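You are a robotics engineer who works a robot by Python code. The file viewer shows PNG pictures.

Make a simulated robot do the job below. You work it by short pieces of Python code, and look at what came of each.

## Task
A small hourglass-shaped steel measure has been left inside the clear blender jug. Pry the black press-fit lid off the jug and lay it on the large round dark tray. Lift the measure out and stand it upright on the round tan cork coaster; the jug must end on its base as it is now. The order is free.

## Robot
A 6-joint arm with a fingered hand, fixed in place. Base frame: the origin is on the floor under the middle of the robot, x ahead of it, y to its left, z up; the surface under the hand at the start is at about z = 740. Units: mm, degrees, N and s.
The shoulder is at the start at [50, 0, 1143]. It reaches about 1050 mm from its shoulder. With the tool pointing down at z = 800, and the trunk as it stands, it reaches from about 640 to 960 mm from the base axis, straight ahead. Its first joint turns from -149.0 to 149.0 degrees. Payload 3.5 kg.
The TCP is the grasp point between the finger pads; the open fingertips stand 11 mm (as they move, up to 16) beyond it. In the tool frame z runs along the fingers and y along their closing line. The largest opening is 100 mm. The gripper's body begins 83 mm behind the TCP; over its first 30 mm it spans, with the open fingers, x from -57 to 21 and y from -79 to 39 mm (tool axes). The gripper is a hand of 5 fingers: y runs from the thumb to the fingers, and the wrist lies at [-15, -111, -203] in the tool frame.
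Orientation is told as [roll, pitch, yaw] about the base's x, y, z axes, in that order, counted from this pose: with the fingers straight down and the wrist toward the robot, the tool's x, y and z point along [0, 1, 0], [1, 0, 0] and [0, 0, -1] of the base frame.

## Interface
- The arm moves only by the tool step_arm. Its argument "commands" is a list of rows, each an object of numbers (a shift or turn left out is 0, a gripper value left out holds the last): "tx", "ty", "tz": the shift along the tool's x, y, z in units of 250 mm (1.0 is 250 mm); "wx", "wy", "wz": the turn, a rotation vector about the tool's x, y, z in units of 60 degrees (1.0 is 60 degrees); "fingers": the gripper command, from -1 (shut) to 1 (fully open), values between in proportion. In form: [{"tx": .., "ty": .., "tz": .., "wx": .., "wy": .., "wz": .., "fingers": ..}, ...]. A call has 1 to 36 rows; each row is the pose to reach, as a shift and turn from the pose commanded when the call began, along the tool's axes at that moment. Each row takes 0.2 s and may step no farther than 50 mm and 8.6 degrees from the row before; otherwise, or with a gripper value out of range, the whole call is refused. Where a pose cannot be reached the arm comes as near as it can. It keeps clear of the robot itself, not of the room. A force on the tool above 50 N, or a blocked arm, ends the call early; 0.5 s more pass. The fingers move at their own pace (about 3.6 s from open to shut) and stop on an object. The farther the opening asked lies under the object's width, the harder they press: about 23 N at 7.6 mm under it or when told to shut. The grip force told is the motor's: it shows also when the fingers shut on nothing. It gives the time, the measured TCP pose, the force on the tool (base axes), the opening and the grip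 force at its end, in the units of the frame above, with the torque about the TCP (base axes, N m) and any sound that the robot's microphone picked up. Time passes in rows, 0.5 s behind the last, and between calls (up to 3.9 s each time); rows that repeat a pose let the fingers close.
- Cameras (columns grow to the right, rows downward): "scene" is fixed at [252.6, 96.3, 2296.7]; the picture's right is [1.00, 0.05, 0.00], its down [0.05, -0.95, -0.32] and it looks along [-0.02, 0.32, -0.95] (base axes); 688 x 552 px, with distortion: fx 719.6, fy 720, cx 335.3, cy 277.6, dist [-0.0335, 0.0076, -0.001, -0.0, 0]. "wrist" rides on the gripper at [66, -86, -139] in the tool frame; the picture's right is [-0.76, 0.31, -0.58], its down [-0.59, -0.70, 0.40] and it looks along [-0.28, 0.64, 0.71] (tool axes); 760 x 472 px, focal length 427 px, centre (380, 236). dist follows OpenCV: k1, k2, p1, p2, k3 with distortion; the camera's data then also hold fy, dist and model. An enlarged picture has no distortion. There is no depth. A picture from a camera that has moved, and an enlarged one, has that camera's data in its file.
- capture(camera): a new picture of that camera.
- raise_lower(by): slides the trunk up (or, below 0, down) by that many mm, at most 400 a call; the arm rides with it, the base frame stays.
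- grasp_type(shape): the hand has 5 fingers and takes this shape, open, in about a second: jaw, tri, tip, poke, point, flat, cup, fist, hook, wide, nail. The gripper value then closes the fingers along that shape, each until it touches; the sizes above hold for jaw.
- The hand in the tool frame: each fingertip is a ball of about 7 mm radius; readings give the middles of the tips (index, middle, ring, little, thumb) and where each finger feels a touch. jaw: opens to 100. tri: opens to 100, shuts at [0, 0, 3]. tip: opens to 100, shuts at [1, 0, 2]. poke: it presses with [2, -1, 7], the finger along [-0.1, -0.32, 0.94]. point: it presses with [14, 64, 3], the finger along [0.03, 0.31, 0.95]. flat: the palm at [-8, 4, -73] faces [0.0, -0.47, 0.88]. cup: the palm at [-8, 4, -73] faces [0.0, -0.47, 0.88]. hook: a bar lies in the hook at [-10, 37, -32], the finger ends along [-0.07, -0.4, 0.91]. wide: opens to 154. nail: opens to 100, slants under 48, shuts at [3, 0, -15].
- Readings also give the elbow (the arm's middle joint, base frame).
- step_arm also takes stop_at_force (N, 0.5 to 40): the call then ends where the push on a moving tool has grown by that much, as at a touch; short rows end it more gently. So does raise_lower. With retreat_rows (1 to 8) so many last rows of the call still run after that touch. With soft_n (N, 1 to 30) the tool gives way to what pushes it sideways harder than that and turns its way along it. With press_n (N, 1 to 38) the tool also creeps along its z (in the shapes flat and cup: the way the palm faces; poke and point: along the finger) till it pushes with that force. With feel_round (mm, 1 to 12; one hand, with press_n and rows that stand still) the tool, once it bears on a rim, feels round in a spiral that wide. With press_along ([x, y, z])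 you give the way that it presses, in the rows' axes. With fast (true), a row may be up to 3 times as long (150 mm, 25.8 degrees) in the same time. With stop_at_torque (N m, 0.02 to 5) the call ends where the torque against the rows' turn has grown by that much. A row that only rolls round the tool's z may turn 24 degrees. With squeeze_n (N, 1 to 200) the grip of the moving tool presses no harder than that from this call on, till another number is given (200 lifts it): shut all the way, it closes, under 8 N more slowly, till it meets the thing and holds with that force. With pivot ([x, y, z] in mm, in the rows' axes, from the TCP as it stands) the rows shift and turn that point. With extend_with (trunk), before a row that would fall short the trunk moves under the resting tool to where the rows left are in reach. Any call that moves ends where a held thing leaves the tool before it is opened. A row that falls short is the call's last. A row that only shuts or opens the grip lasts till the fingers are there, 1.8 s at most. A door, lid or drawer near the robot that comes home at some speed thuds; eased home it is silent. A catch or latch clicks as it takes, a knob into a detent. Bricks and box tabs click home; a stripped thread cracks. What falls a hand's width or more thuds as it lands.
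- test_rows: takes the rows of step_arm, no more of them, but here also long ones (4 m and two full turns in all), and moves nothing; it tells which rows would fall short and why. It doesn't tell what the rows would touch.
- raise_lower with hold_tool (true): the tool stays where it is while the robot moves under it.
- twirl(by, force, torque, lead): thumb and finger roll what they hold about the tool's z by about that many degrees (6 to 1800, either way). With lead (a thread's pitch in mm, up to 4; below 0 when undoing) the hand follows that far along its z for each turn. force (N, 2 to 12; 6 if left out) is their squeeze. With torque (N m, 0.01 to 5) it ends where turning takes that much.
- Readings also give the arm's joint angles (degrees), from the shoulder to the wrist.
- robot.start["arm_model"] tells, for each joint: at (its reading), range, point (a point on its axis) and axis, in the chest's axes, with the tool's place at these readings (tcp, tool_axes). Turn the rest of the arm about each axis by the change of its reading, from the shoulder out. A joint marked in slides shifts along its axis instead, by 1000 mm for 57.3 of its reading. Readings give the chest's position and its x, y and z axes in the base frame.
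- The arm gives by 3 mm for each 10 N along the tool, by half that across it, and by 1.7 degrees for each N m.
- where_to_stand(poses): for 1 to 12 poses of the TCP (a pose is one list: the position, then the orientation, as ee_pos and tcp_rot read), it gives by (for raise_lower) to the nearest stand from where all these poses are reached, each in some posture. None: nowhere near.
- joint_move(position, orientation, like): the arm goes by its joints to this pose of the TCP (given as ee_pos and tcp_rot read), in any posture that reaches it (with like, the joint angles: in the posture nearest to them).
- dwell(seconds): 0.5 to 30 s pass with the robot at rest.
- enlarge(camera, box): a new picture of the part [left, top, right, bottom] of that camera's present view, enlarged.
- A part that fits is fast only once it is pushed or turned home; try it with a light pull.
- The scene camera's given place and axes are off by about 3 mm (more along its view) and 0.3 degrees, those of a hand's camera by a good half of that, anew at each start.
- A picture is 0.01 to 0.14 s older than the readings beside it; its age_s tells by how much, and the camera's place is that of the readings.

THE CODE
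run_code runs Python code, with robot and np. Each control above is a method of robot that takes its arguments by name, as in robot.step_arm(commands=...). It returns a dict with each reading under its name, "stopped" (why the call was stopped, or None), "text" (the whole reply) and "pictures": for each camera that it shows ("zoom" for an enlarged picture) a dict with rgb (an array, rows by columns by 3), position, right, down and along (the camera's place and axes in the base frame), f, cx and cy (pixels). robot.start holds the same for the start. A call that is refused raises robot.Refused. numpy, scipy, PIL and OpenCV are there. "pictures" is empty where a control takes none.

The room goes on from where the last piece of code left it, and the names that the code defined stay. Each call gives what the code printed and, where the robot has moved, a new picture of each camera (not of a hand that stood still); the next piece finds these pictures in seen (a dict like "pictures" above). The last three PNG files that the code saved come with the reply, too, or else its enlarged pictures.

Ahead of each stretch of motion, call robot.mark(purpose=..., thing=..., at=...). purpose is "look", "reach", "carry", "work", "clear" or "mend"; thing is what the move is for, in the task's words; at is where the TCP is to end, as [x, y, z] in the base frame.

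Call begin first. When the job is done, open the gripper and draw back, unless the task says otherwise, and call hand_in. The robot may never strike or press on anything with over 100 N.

Request:
begin()

```text
The code runs in /workdir/runs/start0.
clock: 0.0
ee_pos: [750.4, 31.3, 1239.4]
tcp_rot: [0.1, -0.1, 0.1]
ft_force: [-0.5, 0.2, 0.5]
wrist_torque: [0.0, 0.02, 0.01]
gripper_width: 99.8
grip_force: 0.0
shape: jaw
fingertips: [[5.6, 55.1, -0.1], [-11.1, 57.1, 4.0], [-28.0, 56.8, 0.1], [-42.9, 53.4, -21.6], [-0.3, -57.7, 2.5]]
joint angles: [-1.5, 117.0, 0.0, 10.4, -0.9, -80.0, 1.4]
elbow: [548.0, 12.9, 1397.5]
trunk travel left (down, up): [-638.0, 72.0]
chest position: [-0.4, 0.5, 1141.9]
chest axes: [[1.0, 0.0, 0.0005], [0.0, 1.0, -0.0007], [-0.0005, 0.0007, 1.0]]
at 0 s; pictures: scene, wrist
```

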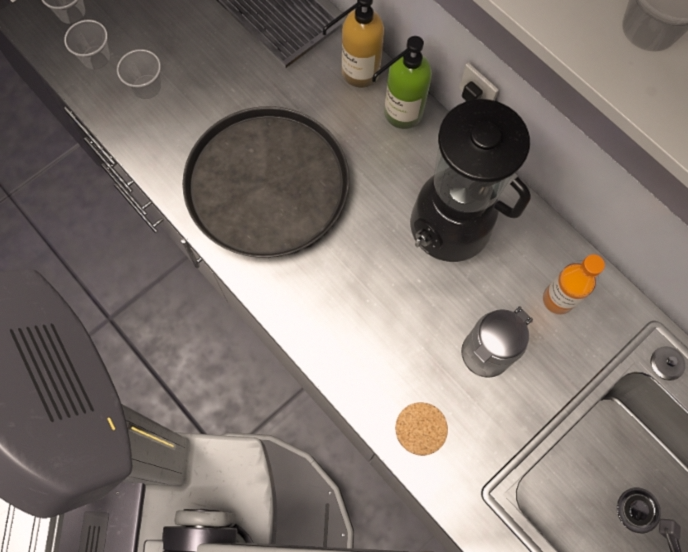

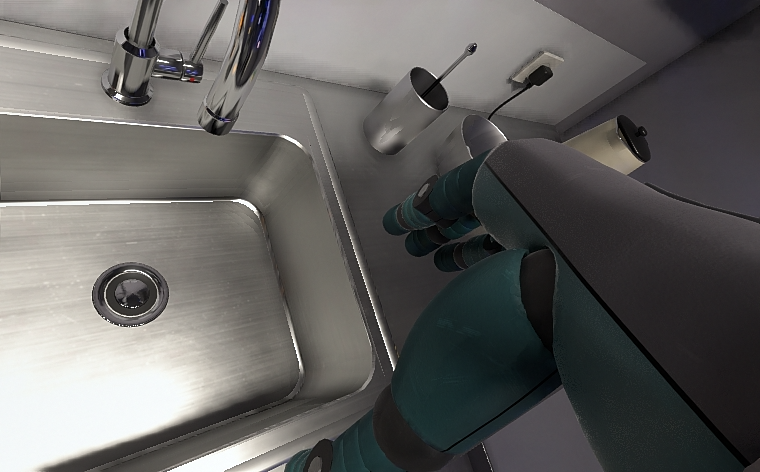

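```python
print({k:v for k,v in robot.start.items() if k not in('pictures','text')})
for k,p in robot.start['pictures'].items():
    print(k,{a:b for a,b in p.items() if a!='rgb'})
r=robot.enlarge(camera='scene',box=[390,80,560,280])
z1=r['pictures']['zoom'];print({a:b for a,b in z1.items() if a!='rgb'}, z1['rgb'].shape)
r=robot.enlarge(camera='scene',box=[425,90,540,205])
z2=r['pictures']['zoom']
r=robot.enlarge(camera='scene',box=[410,150,530,270])
z3=r['pictures']['zoom']
```

```text
{'stopped': None, 'clock': 0.0, 'ee_pos': [750.4, 31.3, 1239.4], 'tcp_rot': [0.1, -0.1, 0.1], 'ft_force': [-0.5, 0.2, 0.5], 'wrist_torque': [0.0, 0.02, 0.01], 'gripper_width': 99.8, 'grip_force': 0.0, 'shape': 'jaw', 'fingertips': [[5.6, 55.1, -0.1], [-11.1, 57.1, 4.0], [-28.0, 56.8, 0.1], [-42.9, 53.4, -21.6], [-0.3, -57.7, 2.5]], 'joint angles': [-1.5, 117.0, 0.0, 10.4, -0.9, -80.0, 1.4], 'elbow': [548.0, 12.9, 1397.5], 'trunk travel left (down, up)': [-638.0, 72.0], 'chest position': [-0.4, 0.5, 1141.9], 'chest axes': [[1.0, 0.0, 0.0005], [0.0, 1.0, -0.0007], [-0.0005, 0.0007, 1.0]], 'arm_model': {'at': [-1.52, 116.98, 0.0, 10.41, -0.93, -79.99, 1.38], 'range': [[-147.0, 147.0], [38.0, 138.0], [0.0, 0.0], [0.0, 19.0], [-164.0, 164.0], [-115.0, 115.0], [-172.0, 172.0]], 'point': [[50.5, -0.7, -129.7], [50.6, -0.8, 0.3], [371.4, 7.6, 163.5], [551.1, 12.3, 254.9], [551.1, 12.3, 254.9], [640.2, 14.6, 300.2], [679.3, 14.7, 248.3]], 'axis': [[-0.0005, 0.0007, -1.0], [0.0266, -0.9996, -0.0007], [0.0, 0.0, 0.0], [0.8911, 0.0234, 0.4533], [0.8911, 0.0234, 0.4533], [0.0192, -0.9997, 0.0137], [0.6015, 0.0006, -0.7989]], 'slides': [False, False, False, True, False, False, False], 'tcp': [751.3, 29.8, 97.2], 'tool_axes': [[-0.0001, 1.0, 0.0007], [1.0, 0.0001, -0.0005], [-0.0005, 0.0007, -1.0]]}}
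scene {'position': array([ 252.6,   96.3, 2296.7]), 'right': array([0.9986, 0.0533, 0.    ]), 'down': array([ 0.0505, -0.9465, -0.3187]), 'along': array([-0.017 ,  0.3182, -0.9479]), 'f': 719.6, 'cx': 335.3, 'cy': 277.6, 'fy': 720.0, 'dist': array([-0.0335,  0.0076, -0.001 , -0.    ,  0.    ]), 'model': 'radial', 'age_s': 0.095}
wrist {'position': array([ 662.8,   97. , 1380. ]), 'right': array([ 0.3077, -0.7562,  0.5775]), 'down': array([-0.7023, -0.5899, -0.3984]), 'along': array([ 0.6419, -0.283 , -0.7126]), 'f': 426.9, 'cx': 380.0, 'cy': 236.0, 'age_s': 0.043}
{'position': array([ 252.6,   96.3, 2296.7]), 'right': array([0.9986, 0.0533, 0.    ]), 'down': array([ 0.0505, -0.9465, -0.3187]), 'along': array([-0.017 ,  0.3182, -0.9479]), 'f': 1962.9, 'cx': -38.7, 'cy': 541.0, 'age_s': 0.095} (548, 688, 3)
at 0 s; pictures: 002_zoom.png, 003_zoom.png, 004_zoom.png
```

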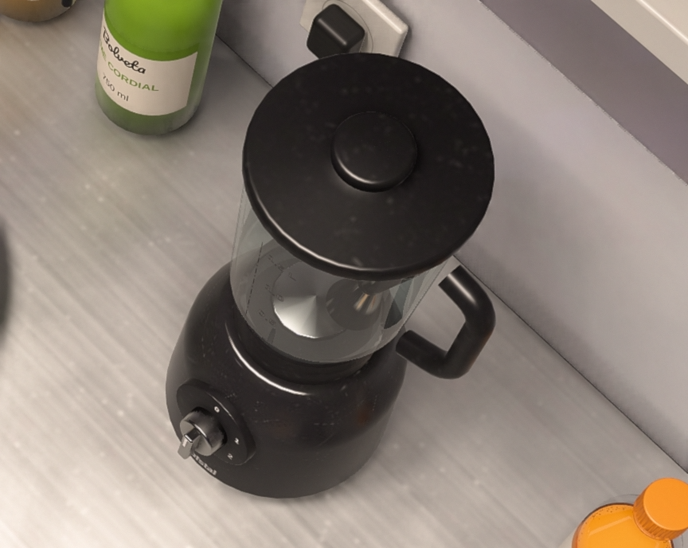

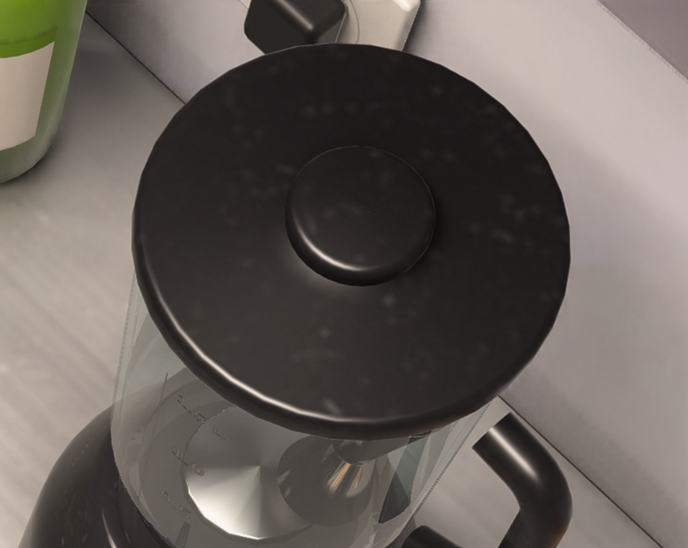

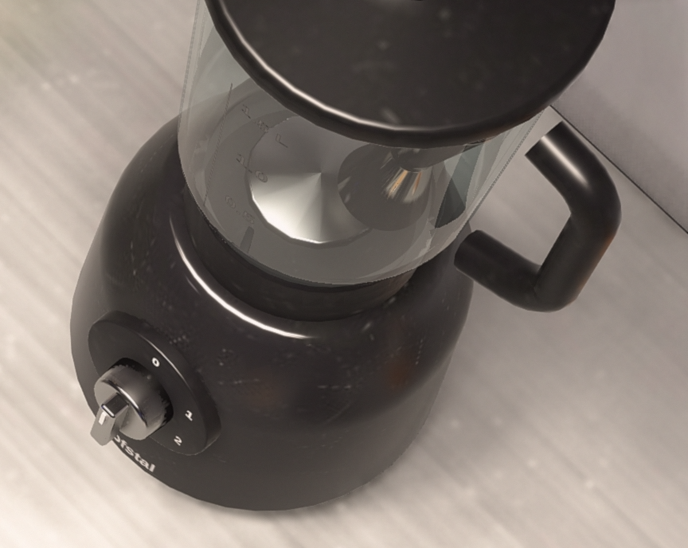

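```python
import cv2
from PIL import Image
from scipy.spatial.transform import Rotation as Rot
def ray(p,u,v):
    if 'dist' in p and p['dist'] is not None:
        K=np.array([[p['f'],0,p['cx']],[0,p.get('fy',p['f']),p['cy']],[0,0,1]])
        x,y=cv2.undistortPoints(np.array([[[u,v]]],float),K,np.array(p['dist'],float))[0,0]
    else:
        x=(u-p['cx'])/p['f'];y=(v-p['cy'])/p['f']
    d=np.array(p['right'])*x+np.array(p['down'])*y+np.array(p['along'])
    return np.array(p['position'],float),d/np.linalg.norm(d)
def onz(p,u,v,z):
    o,d=ray(p,u,v);return o+d*(z-o[2])/d[2]
def proj(p,P):
    P=np.atleast_2d(P)-np.array(p['position'])
    c=np.stack([P@p['right'],P@p['down'],P@p['along']],1)
    if 'dist' in p and p['dist'] is not None:
        K=np.array([[p['f'],0,p['cx']],[0,p.get('fy',p['f']),p['cy']],[0,0,1]])
        return cv2.projectPoints(c,np.zeros(3),np.zeros(3),K,np.array(p['dist'],float))[0][:,0]
    return np.stack([p['cx']+p['f']*c[:,0]/c[:,2],p['cy']+p['f']*c[:,1]/c[:,2]],1)
def tri(obs):
    A=np.zeros((3,3));b=np.zeros(3);rs=[]
    for p,u,v in obs:
        o,d=ray(p,u,v);M=np.eye(3)-np.outer(d,d);A+=M;b+=M@o;rs.append((o,M))
    X=np.linalg.solve(A,b)
    return X,[float(np.linalg.norm(M@(X-o))) for o,M in rs]
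S0=robot.start['pictures']['scene'];W0=robot.start['pictures']['wrist']
print('drain',tri([(S0,638,510),(W0,130,294)]))
a=robot.enlarge(camera='scene',box=[470,300,688,552])['pictures']['zoom']
b=robot.enlarge(camera='wrist',box=[0,0,380,236])['pictures']['zoom']
c=robot.enlarge(camera='scene',box=[400,0,688,260])['pictures']['zoom']
```

```text
drain (array([861.85952116, 141.32885543, 781.89459726]), [1.3846416317137875, 1.3846416317138501])
at 0 s; pictures: 005_zoom.png, 006_zoom.png, 007_zoom.png
```

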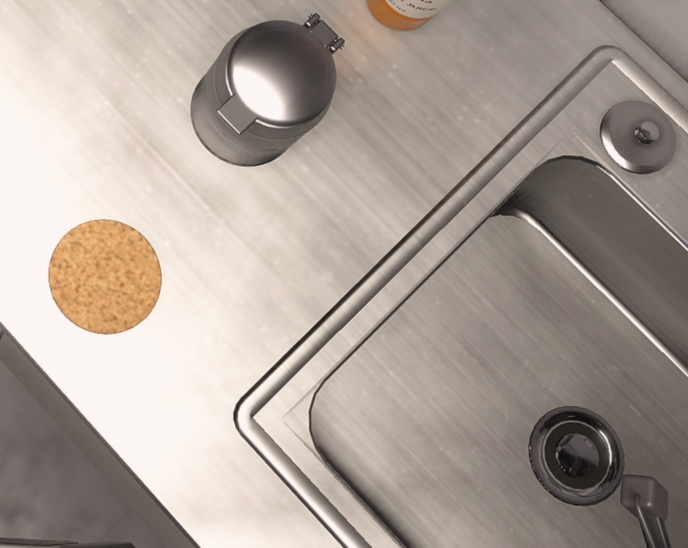

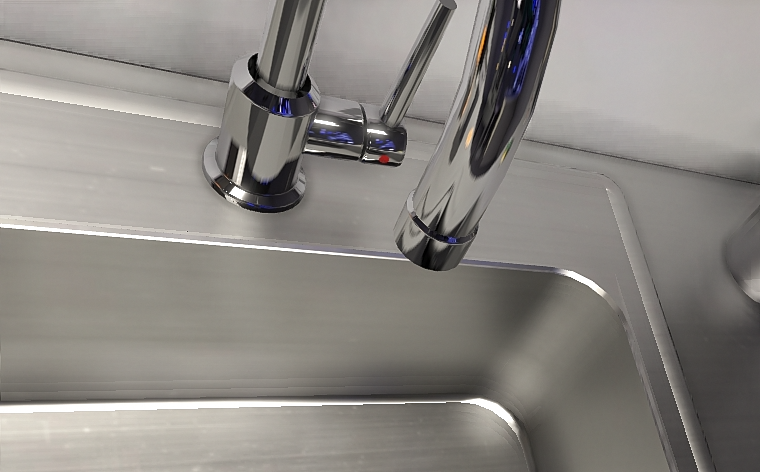

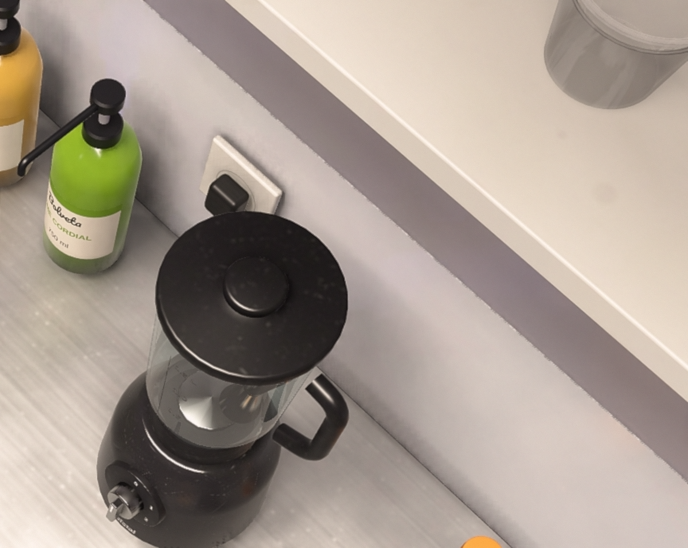

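```python
def plane(p,a,b):
    o,d1=ray(p,*a);o,d2=ray(p,*b);n=np.cross(d1,d2);n/=np.linalg.norm(n);return n,n@o
for z in (860,880,900,920,940):
    A=onz(b,0,39,z);B=onz(b,760,183,z)
    C=onz(z1,218,36,z);D=onz(z1,688,472,z)
    d=(D-C)/np.linalg.norm(D-C);n=np.array([-d[1],d[0],0])
    print(z,A.round(),B.round(),C.round(),D.round(),n.round(3),(A@n).round(1),(B@n).round(1),(C@n).round(1))
    print('  coaster',onz(a,105,276.5,z).round(1),np.linalg.norm(onz(a,48.5,276,z)-onz(a,161.5,276,z)).round(1),'tray',onz(S0,265,184,z).round(1),np.linalg.norm(onz(S0,184,181,z)-onz(S0,349,181,z)).round(1))
```

```text
860 [1030.  447.  860.] [1455.   22.  860.] [ 420. 1040.  860.] [791. 666. 860.] [0.71  0.704 0.   ] 1046.1 1048.0 1030.2
  coaster [413.5 273.7 860. ] 103.7 tray [ 60.5 787.5 860. ] 364.6
880 [1016.  433.  880.] [1424.   25.  880.] [ 417. 1027.  880.] [783. 658. 880.] [0.71  0.704 0.   ] 1026.6 1028.4 1019.3
  coaster [411.2 271.3 880. ] 102.3 tray [ 63.2 777.9 880. ] 359.5
900 [1002.  420.  900.] [1394.   28.  900.] [ 415. 1014.  900.] [776. 650. 900.] [0.71  0.704 0.   ] 1007.1 1008.8 1008.4
  coaster [409.  268.8 900. ] 100.9 tray [ 65.9 768.2 900. ] 354.4
920 [988. 406. 920.] [1363.   31.  920.] [ 413. 1000.  920.] [768. 642. 920.] [0.71  0.704 0.   ] 987.6 989.2 997.5
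  coaster [406.7 266.3 920. ] 99.4 tray [ 68.5 758.6 920. ] 349.4
940 [974. 393. 940.] [1333.   34.  940.] [410. 987. 940.] [761. 634. 940.] [0.71  0.704 0.   ] 968.1 969.6 986.6
  coaster [404.5 263.8 940. ] 98.0 tray [ 71.2 749.  940. ] 344.3
at 0 s; pictures: none, as the robot has not moved
```

```python
from scipy.optimize import least_squares
def fitc(p,pts,z):
    P=np.array([onz(p,u,v,z)[:2] for u,v in pts])
    A=np.c_[2*P,np.ones(len(P))];s=np.linalg.lstsq(A,(P**2).sum(1),rcond=None)[0]
    c=s[:2];r=np.sqrt(s[2]+c@c);return c.round(1),round(r,1),(np.linalg.norm(P-c,axis=1)-r).round(1)
def gam(p,name,g=0.5,box=None,s=1):
    im=(255*(p['rgb']/255.)**g).astype(np.uint8)
    if box: im=im[box[1]:box[3],box[0]:box[2]]
    im=cv2.resize(im,None,fx=s,fy=s,interpolation=cv2.INTER_CUBIC)
    Image.fromarray(im).save(name)
basepts=[(130,455),(170,486),(220,506),(270,511),(320,505),(370,483),(410,446)]
print('base',fitc(z3,basepts,900))
lidpts=[(133,240),(160,140),(230,73),(340,44),(450,68),(530,140),(569,245),(550,335),(490,402)]
knobpts=[(286,213),(310,162),(360,145),(412,163),(436,213),(415,262),(362,285),(308,263)]
for z in (1200,1240,1260,1280,1300,1320): print(z,fitc(z2,lidpts,z),fitc(z2,knobpts,z)[:2])
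z4=robot.enlarge(camera='scene',box=[440,160,515,220])['pictures']['zoom']
z5=robot.enlarge(camera='scene',box=[455,110,515,160])['pictures']['zoom']
gam(z4,'a.png',0.7,s=1.5);gam(z5,'b.png',0.5,s=1.5);gam(z1,'c.png',0.55,s=1.7)
```

```text
base (array([465.5, 695.8]), np.float64(84.1), array([-0.1,  0.2,  0.2, -0.4,  0. ,  0.1, -0. ]))
1200 (array([476.1, 728.9]), np.float64(79.4), array([ 0.3, -0.8, -0.4,  0.7,  1.4, -1. , -1. , -0.2,  1. ])) (array([479.3, 738.1]), np.float64(28.0))
1240 (array([468. , 705.8]), np.float64(76.5), array([ 0.3, -0.8, -0.4,  0.6,  1.4, -0.9, -1. , -0.1,  1. ])) (array([471.1, 714.7]), np.float64(27.0))
1260 (array([463.9, 694.3]), np.float64(75.1), array([ 0.2, -0.8, -0.4,  0.6,  1.4, -0.9, -1. , -0.1,  0.9])) (array([466.9, 703. ]), np.float64(26.5))
1280 (array([459.8, 682.7]), np.float64(73.6), array([ 0.2, -0.8, -0.4,  0.6,  1.3, -0.9, -1. , -0.1,  0.9])) (array([462.8, 691.3]), np.float64(26.0))
1300 (array([455.7, 671.2]), np.float64(72.2), array([ 0.2, -0.8, -0.4,  0.6,  1.3, -0.9, -0.9, -0.1,  0.9])) (array([458.7, 679.6]), np.float64(25.5))
1320 (array([451.7, 659.7]), np.float64(70.7), array([ 0.2, -0.8, -0.3,  0.6,  1.3, -0.9, -0.9, -0.1,  0.9])) (array([454.5, 667.9]), np.float64(25.0))
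at 0 s; pictures: a.png, b.png, c.png
```

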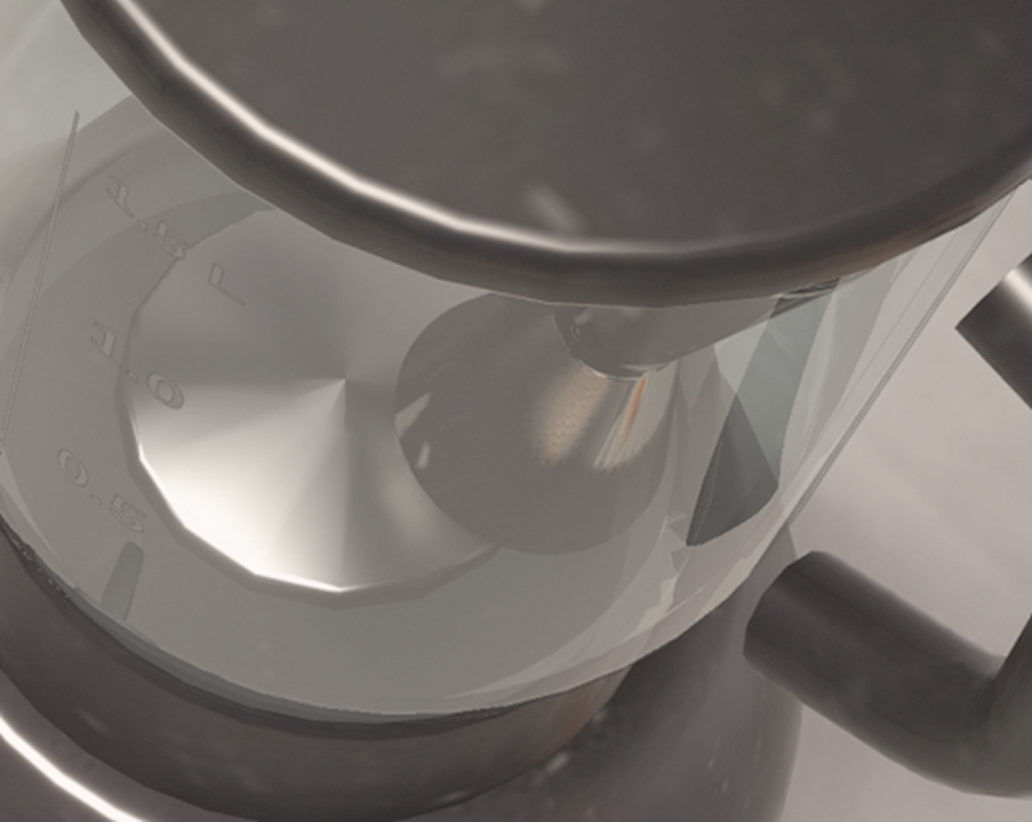

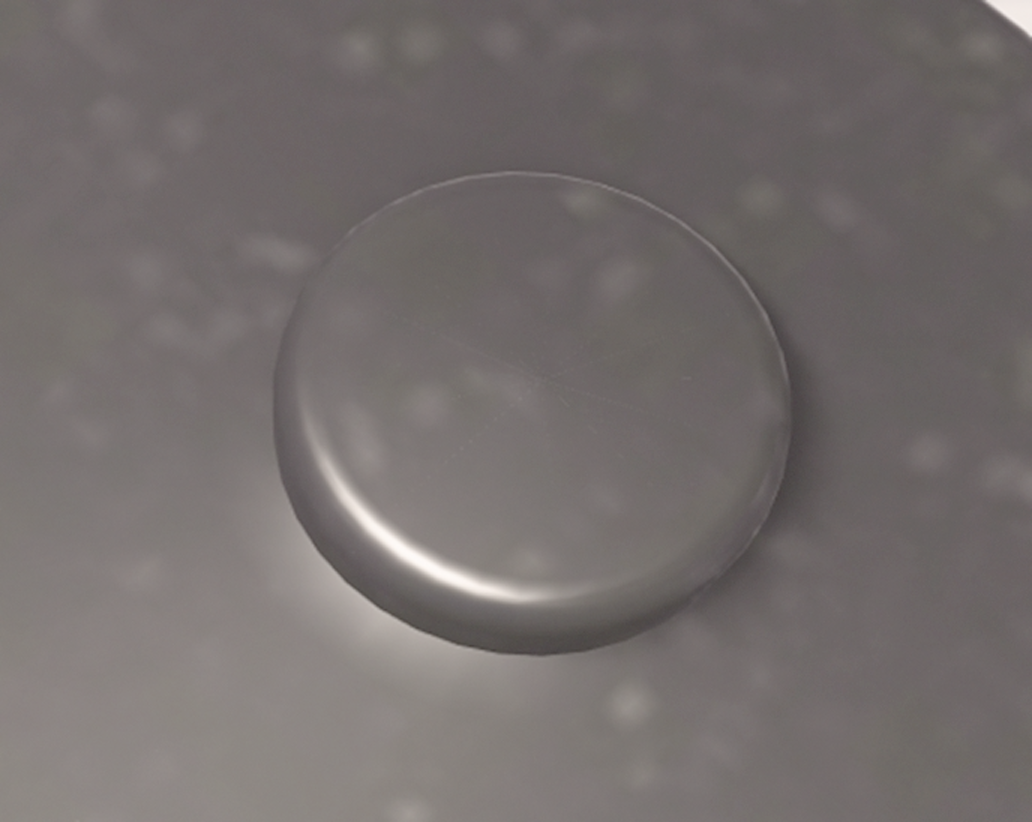

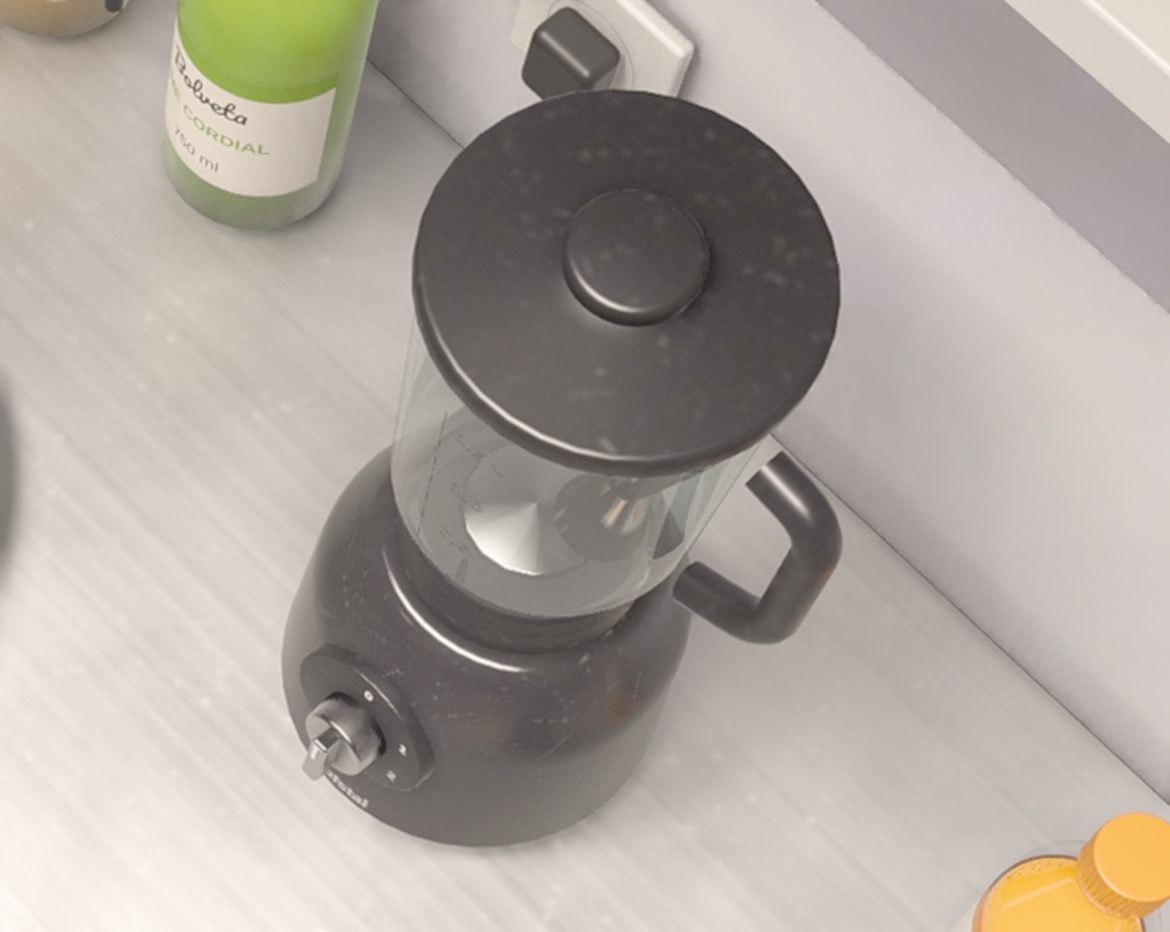

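```python
AX=np.array([465.,696.])
def onaxis(p,u,v,ax=None):
    ax=AX if ax is None else ax
    o,d=ray(p,u,v);t=((ax-o[:2])@d[:2])/(d[:2]@d[:2]);return (o+t*d).round(1)
print('floor apex',onaxis(z4,345/1.5,380/1.5),'knob top',onaxis(z5,540/1.5,380/1.5))
hub=np.array([(128,370),(138,460),(185,535),(255,582),(340,598),(425,585),(495,548),(190,240)])/1.5
mb=np.array([(396,415),(415,350),(470,303),(415,485),(470,537),(550,554),(620,535)])/1.5
for z in (1060,1070,1080,1090): print(z,fitc(z4,hub,z)[:2],fitc(z4,mb,z)[:2])
n=np.array([.71,.704,0])
for z in (1400,1450,1500,1550,1600,1700): print('shelf edge',z,onz(c,440,190,z)@n, onz(c,660,372,z)@n)
print('faucet',onz(W0,127,90,905))
R0=np.array([[0,1,0],[1,0,0],[0,0,-1.]]).T
def Rm(rpy): return Rot.from_euler('xyz',rpy,degrees=True).as_matrix()@R0
def rpy(R): return Rot.from_matrix(R@R0.T).as_euler('xyz',degrees=True)
print(robot.where_to_stand(poses=[[465,696,1270,0,0,56],[465,696,1350,0,0,56],[66,768,940,0,0,85],[490,690,1150,0,0,56],[409,269,980,0,0,33]])['text'])
for y in (33,70,90,110,130,160,-10,-30,-50,-70):
    print(y,robot.where_to_stand(poses=[[409,269,980,0,0,y]])['text'])
```

```text
floor apex [ 463.9  696.4 1075.2] knob top [ 464.1  696.3 1276.4]
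1060 (array([465.9, 701.2]), np.float64(30.5)) (array([493.2, 698.7]), np.float64(19.9))
1070 (array([464.2, 696.3]), np.float64(30.2)) (array([491.2, 693.9]), np.float64(19.8))
1080 (array([462.5, 691.4]), np.float64(30.0)) (array([489.3, 689. ]), np.float64(19.6))
1090 (array([460.8, 686.6]), np.float64(29.7)) (array([487.4, 684.1]), np.float64(19.4))
shelf edge 1400 896.9084190119524 901.8470282426159
shelf edge 1450 860.6773930828818 865.340625418783
shelf edge 1500 824.4463671538113 828.8342225949505
shelf edge 1550 788.2153412247407 792.3278197711177
shelf edge 1600 751.9843152956701 755.821416947285
shelf edge 1700 679.5222634375287 682.8086112996197
faucet [1024.62460864  286.72296293  905.        ]
by: None
33 by: None
70 by: -300.0
90 by: -400.0
110 by: None
130 by: None
160 by: None
-10 by: -300.0
-30 by: None
-50 by: None
-70 by: None
at 0 s; pictures: scene, wrist
```

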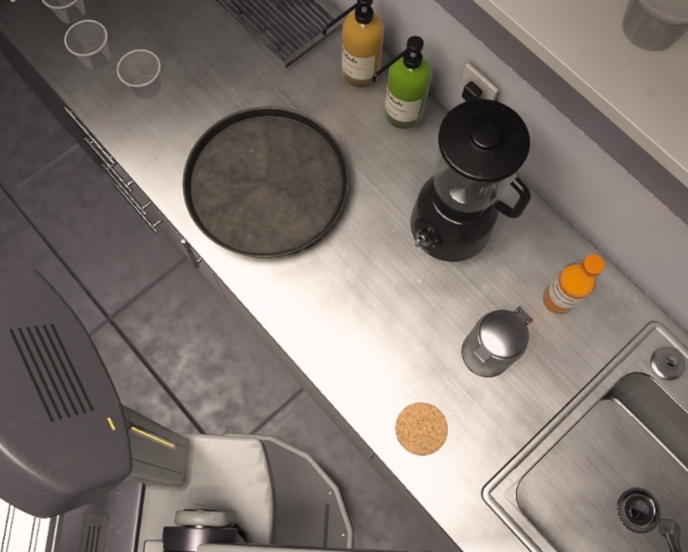

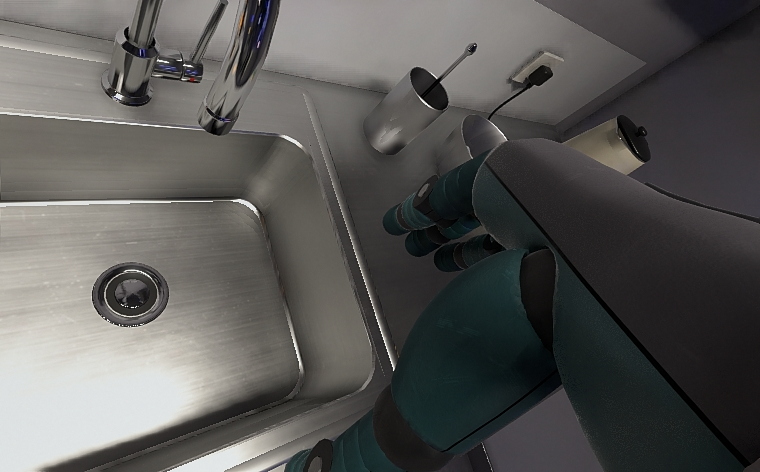

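```python
from scipy.spatial.transform import Slerp
AX=np.array([464.3,696.2])
WR=np.array([-15.,-111,-203])
last=robot.start
def pose(r=None):
    r=last if r is None else r
    return np.array(r['ee_pos'],float),Rm(r['tcp_rot'])
def kin(P,R,zs=1142):
    W=np.array(P)+R@WR;d=W-np.array([50,0,zs]);L=np.linalg.norm(d)
    return dict(W=W.round(),L=round(L),el=round(np.degrees(np.arcsin(d[2]/L)),1),j5=round(np.degrees(np.arccos(d/L@(R@np.array([0,.6,.8])))),1),nW=round(W@n))
P_,R_=pose()
CAMp=R_.T@(W0['position']-P_);CAMR=R_.T@np.array([W0['right'],W0['down'],W0['along']]).T
def wcam(P,R):
    A=R@CAMR
    return dict(position=np.array(P)+R@CAMp,right=A[:,0],down=A[:,1],along=A[:,2],f=426.9,cx=380,cy=236)
def mkrows(poses,start=None):
    P0,Q0=pose() if start is None else start
    rows=[]
    for P,R,f in poses:
        t=Q0.T@(np.array(P)-P0)/250;w=np.degrees(Rot.from_matrix(Q0.T@R).as_rotvec())/60
        row=dict(tx=float(t[0]),ty=float(t[1]),tz=float(t[2]),wx=float(w[0]),wy=float(w[1]),wz=float(w[2]))
        if f is not None: row['fingers']=float(f)
        rows.append(row)
    return rows
def path(wps,step=35,ang=6,f=None,start=None,ease=True,smooth=0):
    P0,Q0=pose() if start is None else start
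    Ps=np.array([P0]+[np.array(w[0],float) for w in wps]);Rs=Rot.from_matrix([Q0]+[w[1] for w in wps])
    c=[max(np.linalg.norm(Ps[i+1]-Ps[i])/step,np.degrees((Rs[i].inv()*Rs[i+1]).magnitude())/ang,1e-3) for i in range(len(wps))]
    T=np.r_[0,np.cumsum(c)];N=int(np.ceil(T[-1]+(2 if ease else 0)))
    w=np.ones(N)
    if ease and N>=5: w[0]=w[-1]=.33;w[1]=w[-2]=.67
    ts=np.clip(np.cumsum(w)/w.sum()*T[-1],0,T[-1]);sl=Slerp(T,Rs);out=[]
    for t in ts:
        h=min(smooth,t,T[-1]-t);tt=np.clip(np.linspace(t-h,t+h,9),0,T[-1])
        out.append((np.array([np.interp(tt,T,Ps[:,k]).mean() for k in range(3)]),sl(tt).mean().as_matrix(),f))
    return out
def show(r):
    print({k:v for k,v in r.items() if k not in('pictures','text','chest axes','elbow')})
def go(poses,start=None,**kw):
    global last
    last=robot.step_arm(commands=mkrows(poses,start),**kw);show(last);return last
print(CAMp)
for P,o in [([470,520,1310],[0,-35,70]),([470,520,1310],[0,-30,80]),([450,540,1320],[0,-25,80]),([440,560,1330],[0,-30,70]),([440,560,1330],[0,-40,70])]:
    R=Rm(o);cm=wcam(P,R);print(P,o,kin(P,R),cm['position'].round())
    print(' knob,measure',proj(cm,[[464,696,1270],[491,694,1070],[491,694,1145]]).round().tolist(),'scene',proj(S0,P).round())
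    for z in(1450,1550,1650): print('  ',z,proj(cm,[onz(c,300,65,z),onz(c,660,372,z),onz(c,660,372,z)+np.array([140,-141,0])]).round().tolist())
```

```text
[  66.09834969  -87.23967209 -140.63732713]
[470, 520, 1310] [0, -35, 70] {'W': array([ 413.,  320., 1413.]), 'L': 555, 'el': np.float64(29.2), 'j5': np.float64(54.8), 'nW': 519} [ 356.  400. 1375.]
 knob,measure [[254.0, 191.0], [148.0, 378.0], [195.0, 320.0]] scene [[497. 227.]]
   1450 [[378.0, -27.0], [710.0, 250.0], [980.0, 475.0]]
   1550 [[516.0, -216.0], [973.0, 110.0], [1439.0, 437.0]]
   1650 [[856.0, -682.0], [1719.0, -287.0], [3049.0, 302.0]]
[470, 520, 1310] [0, -30, 80] {'W': array([ 450.,  323., 1430.]), 'L': 590, 'el': np.float64(29.3), 'j5': np.float64(65.7), 'nW': 547} [ 380.  388. 1388.]
 knob,measure [[300.0, 196.0], [197.0, 366.0], [241.0, 315.0]] scene [[497. 227.]]
   1450 [[434.0, -10.0], [794.0, 288.0], [1206.0, 629.0]]
   1550 [[571.0, -205.0], [1166.0, 126.0], [2255.0, 727.0]]
   1650 [[954.0, -750.0], [2916.0, -633.0], [-32244.0, -2481.0]]
[450, 540, 1320] [0, -25, 80] {'W': array([ 432.,  354., 1457.]), 'L': 609, 'el': np.float64(31.2), 'j5': np.float64(69.1), 'nW': 556} [ 361.  415. 1411.]
 knob,measure [[325.0, 216.0], [222.0, 371.0], [265.0, 326.0]] scene [[484. 211.]]
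   1450 [[470.0, -1.0], [849.0, 347.0], [1287.0, 748.0]]
   1550 [[638.0, -205.0], [1342.0, 232.0], [2783.0, 1120.0]]
   1650 [[1241.0, -940.0], [6127.0, -885.0], [-5613.0, -968.0]]
[440, 560, 1330] [0, -30, 70] {'W': array([ 387.,  369., 1450.]), 'L': 587, 'el': np.float64(31.7), 'j5': np.float64(58.8), 'nW': 534} [ 328.  446. 1408.]
 knob,measure [[290.0, 243.0], [184.0, 410.0], [230.0, 359.0]] scene [[479. 195.]]
   1450 [[424.0, 10.0], [775.0, 329.0], [1063.0, 589.0]]
   1550 [[596.0, -178.0], [1125.0, 233.0], [1678.0, 658.0]]
   1650 [[1138.0, -768.0], [2496.0, -145.0], [5193.0, 1051.0]]
[440, 560, 1330] [0, -40, 70] {'W': array([ 380.,  352., 1414.]), 'L': 554, 'el': np.float64(29.4), 'j5': np.float64(48.0), 'nW': 518} [ 324.  435. 1382.]
 knob,measure [[269.0, 272.0], [147.0, 470.0], [201.0, 405.0]] scene [[479. 195.]]
   1450 [[389.0, 51.0], [731.0, 324.0], [1013.0, 548.0]]
   1550 [[532.0, -107.0], [987.0, 205.0], [1450.0, 519.0]]
   1650 [[846.0, -455.0], [1614.0, -86.0], [2731.0, 437.0]]
at 0 s; pictures: none, as the robot has not moved
```

```python
tdir=np.array([.704,-.71,0])
for P,o in [([450,540,1340],[0,-35,65]),([450,540,1340],[0,-30,60]),([450,520,1330],[0,-35,60]),([450,520,1330],[10,-35,60]),([450,520,1330],[-15,-35,60])]:
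    R=Rm(o);cm=wcam(P,R);print(P,o,kin(P,R),cm['position'].round())
    print(' knob,measure',proj(cm,[[464,696,1270],[491,694,1070],[491,694,1145]]).round().tolist(),'scene',proj(S0,P).round())
    for z in(1450,1550,1650): print('  ',z,proj(cm,[n*1008+tdir*s+[0,0,z] for s in(-200,0,200,400)]).round().tolist())
ps=path([([450,520,1330],Rm([0,-35,60]))],step=42,ang=7,f=0.6)
print(len(ps),robot.test_rows(commands=mkrows(ps))['text'])
```

```text
[450, 540, 1340] [0, -35, 65] {'W': array([ 376.,  346., 1443.]), 'L': 562, 'el': np.float64(32.3), 'j5': np.float64(53.4), 'nW': 510} [ 326.  430. 1405.]
 knob,measure [[241.0, 238.0], [135.0, 418.0], [182.0, 361.0]] scene [[487. 205.]]
   1450 [[404.0, 73.0], [545.0, 198.0], [694.0, 328.0], [850.0, 466.0]]
   1550 [[469.0, -6.0], [619.0, 123.0], [777.0, 258.0], [943.0, 401.0]]
   1650 [[541.0, -94.0], [700.0, 40.0], [869.0, 181.0], [1048.0, 329.0]]
[450, 540, 1340] [0, -30, 60] {'W': array([ 364.,  361., 1460.]), 'L': 575, 'el': np.float64(33.6), 'j5': np.float64(57.7), 'nW': 513} [ 320.  447. 1418.]
 knob,measure [[236.0, 215.0], [139.0, 384.0], [183.0, 332.0]] scene [[487. 205.]]
   1450 [[404.0, 30.0], [546.0, 165.0], [684.0, 296.0], [818.0, 423.0]]
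   1550 [[475.0, -59.0], [627.0, 87.0], [773.0, 229.0], [915.0, 366.0]]
   1650 [[558.0, -162.0], [720.0, -2.0], [876.0, 152.0], [1026.0, 300.0]]
[450, 520, 1330] [0, -35, 60] {'W': array([ 359.,  333., 1433.]), 'L': 539, 'el': np.float64(32.6), 'j5': np.float64(52.2), 'nW': 489} [ 317.  421. 1395.]
 knob,measure [[226.0, 204.0], [124.0, 386.0], [170.0, 328.0]] scene [[486. 221.]]
   1450 [[382.0, 40.0], [520.0, 164.0], [654.0, 285.0], [785.0, 402.0]]
   1550 [[445.0, -40.0], [589.0, 90.0], [729.0, 218.0], [865.0, 342.0]]
   1650 [[516.0, -130.0], [666.0, 9.0], [811.0, 144.0], [953.0, 276.0]]
[450, 520, 1330] [10, -35, 60] {'W': array([ 391.,  318., 1428.]), 'L': 547, 'el': np.float64(31.5), 'j5': np.float64(54.7), 'nW': 502} [ 336.  404. 1403.]
 knob,measure [[250.0, 231.0], [178.0, 416.0], [213.0, 356.0]] scene [[486. 221.]]
   1450 [[390.0, 58.0], [545.0, 158.0], [714.0, 268.0], [900.0, 388.0]]
   1550 [[442.0, -29.0], [608.0, 73.0], [791.0, 185.0], [993.0, 309.0]]
   1650 [[500.0, -127.0], [680.0, -23.0], [878.0, 91.0], [1098.0, 218.0]]
[450, 520, 1330] [-15, -35, 60] {'W': array([ 314.,  361., 1430.]), 'L': 532, 'el': np.float64(32.8), 'j5': np.float64(49.9), 'nW': 477} [ 293.  449. 1377.]
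 knob,measure [[195.0, 157.0], [36.0, 333.0], [103.0, 278.0]] scene [[486. 221.]]
   1450 [[374.0, 10.0], [482.0, 166.0], [573.0, 296.0], [650.0, 407.0]]
   1550 [[454.0, -57.0], [558.0, 110.0], [645.0, 248.0], [718.0, 365.0]]
   1650 [[539.0, -128.0], [638.0, 50.0], [720.0, 198.0], [789.0, 322.0]]
16 every row is in reach
fingertips at the last pose, as now bent (base frame): [[469.0, 562.0, 1362.0], [485.0, 557.0, 1360.0], [499.0, 546.0, 1363.0], [504.0, 526.0, 1378.0], [428.0, 480.0, 1295.0]]
at 0 s; pictures: scene, wrist
```

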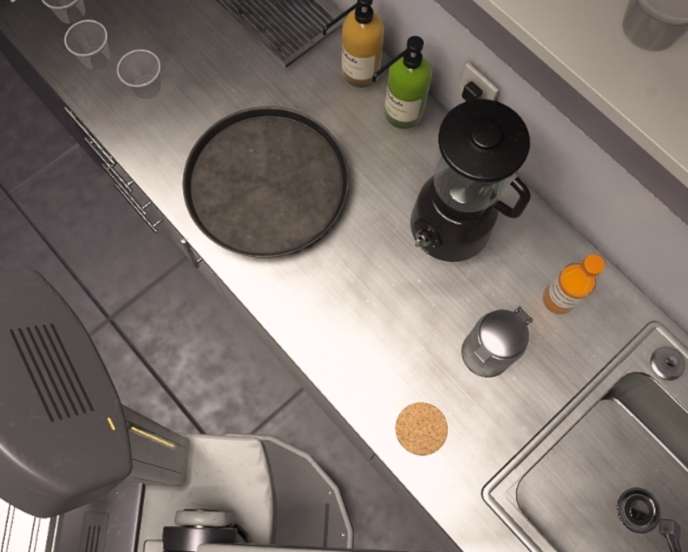

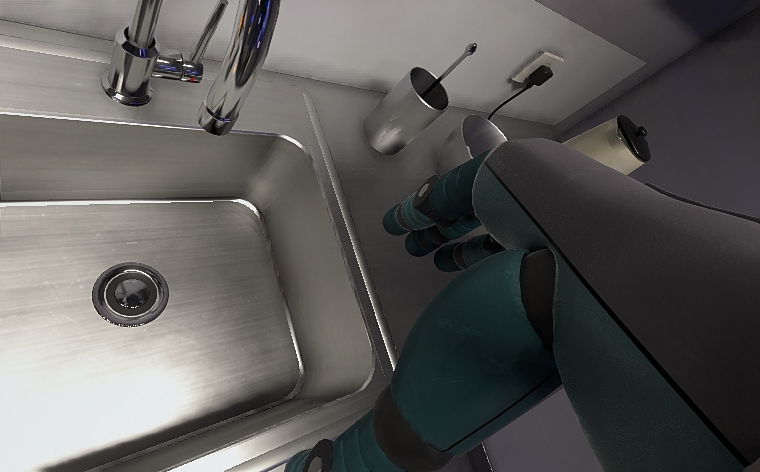

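```python
robot.mark(purpose='reach',thing='black press-fit lid',at=[450,540,1335])
last=robot.grasp_type(shape='tri');show(last)
ps=path([([640,330,1305],Rm([0,-14,30])),([450,540,1335],Rm([0,-30,58]))],step=42,ang=7,f=0.6,smooth=3)
r=go(ps)
W1=r['pictures']['wrist'];S1=r['pictures']['scene'];r1=r
```

```text
{'stopped': None, 'clock': 0.9, 'ee_pos': [750.8, 31.2, 1239.5], 'tcp_rot': [0.0, -0.2, 0.1], 'ft_force': [-0.5, -0.3, 0.9], 'wrist_torque': [-0.01, -0.03, -0.01], 'gripper_width': 100.0, 'grip_force': 0.0, 'shape': 'tri', 'fingertips': [[8.8, 55.0, 0.5], [-9.6, 56.9, 3.9], [-24.4, -14.8, -35.7], [-34.5, -13.8, -43.1], [-0.3, -57.7, 2.5]], 'joint angles': [-1.5, 117.0, 0.0, 10.4, -1.0, -80.0, 1.4], 'trunk travel left (down, up)': [-638.0, 72.0], 'chest position': [-0.4, 0.5, 1141.9]}
{'stopped': None, 'clock': 5.5, 'ee_pos': [451.2, 539.3, 1337.7], 'tcp_rot': [0.1, -29.9, 57.9], 'ft_force': [0.1, -0.1, 0.3], 'wrist_torque': [0.03, -0.02, 0.01], 'gripper_width': 81.4, 'grip_force': 0.0, 'shape': 'tri', 'fingertips': [[8.2, 46.2, 3.2], [-8.7, 47.8, 3.9], [-23.6, -15.6, -41.2], [-34.0, -15.8, -47.4], [0.4, -47.4, 2.8]], 'joint angles': [-49.4, 123.4, 0.0, 5.3, 9.5, -57.1, -8.4], "joints allow a turn about the tool's z of": [120.0, -60.0], 'trunk travel left (down, up)': [-638.0, 72.0], 'chest position': [-1.7, 0.4, 1142.1]}
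Traceback (most recent call last):
  File "code8", line 5, in <module>
    W1=r['pictures']['wrist'];S1=r['pictures']['scene'];r1=r
       ~~~~~~~~~~~~~^^^^^^^^^
KeyError: 'wrist'
at 6 s; pictures: scene, wrist
```

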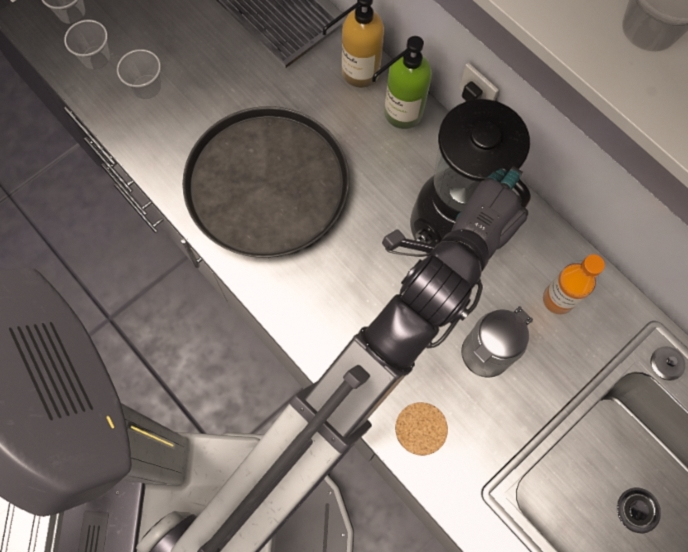

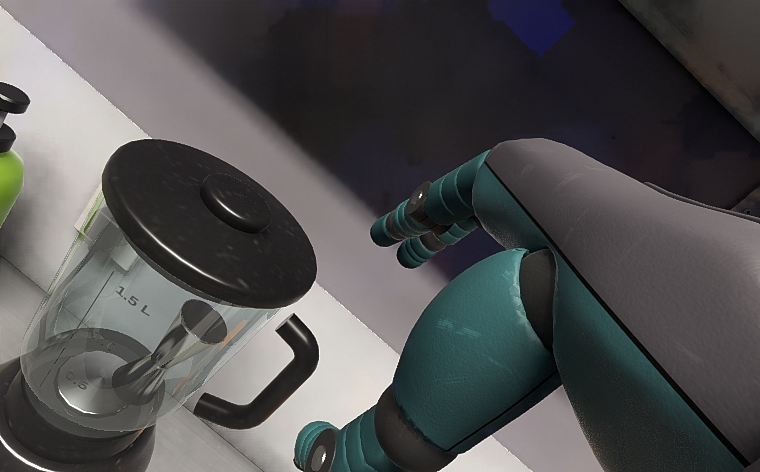

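```python
W1=seen['wrist'];S1=seen['scene'];r1=last
def onwall(p,u,v,d0=1008):
    o,d=ray(p,u,v);return (o+d*(d0-o@n)/(d@n)).round()
print('shelf joint',onwall(W1,620,0),onwall(W1,760,145),'splash',onwall(W1,25,0),onwall(W1,380,335),onwall(c,520,333))
w1=robot.enlarge(camera='wrist',box=[90,130,330,320])['pictures']['zoom']
w2=robot.enlarge(camera='wrist',box=[40,285,250,425])['pictures']['zoom']
s1=robot.enlarge(camera='scene',box=[375,160,545,330])['pictures']['zoom']
gam(w1,'a.png',0.55,s=2);gam(w2,'b.png',0.7,s=2);gam(s1,'c.png',0.6,s=2)
```

```text
shelf joint [ 680.  746. 1593.] [ 815.  610. 1590.] splash [ 339. 1090. 1199.] [ 729.  697. 1177.] [ 705.  721. 1173.]
at 6 s; pictures: a.png, b.png, c.png
```

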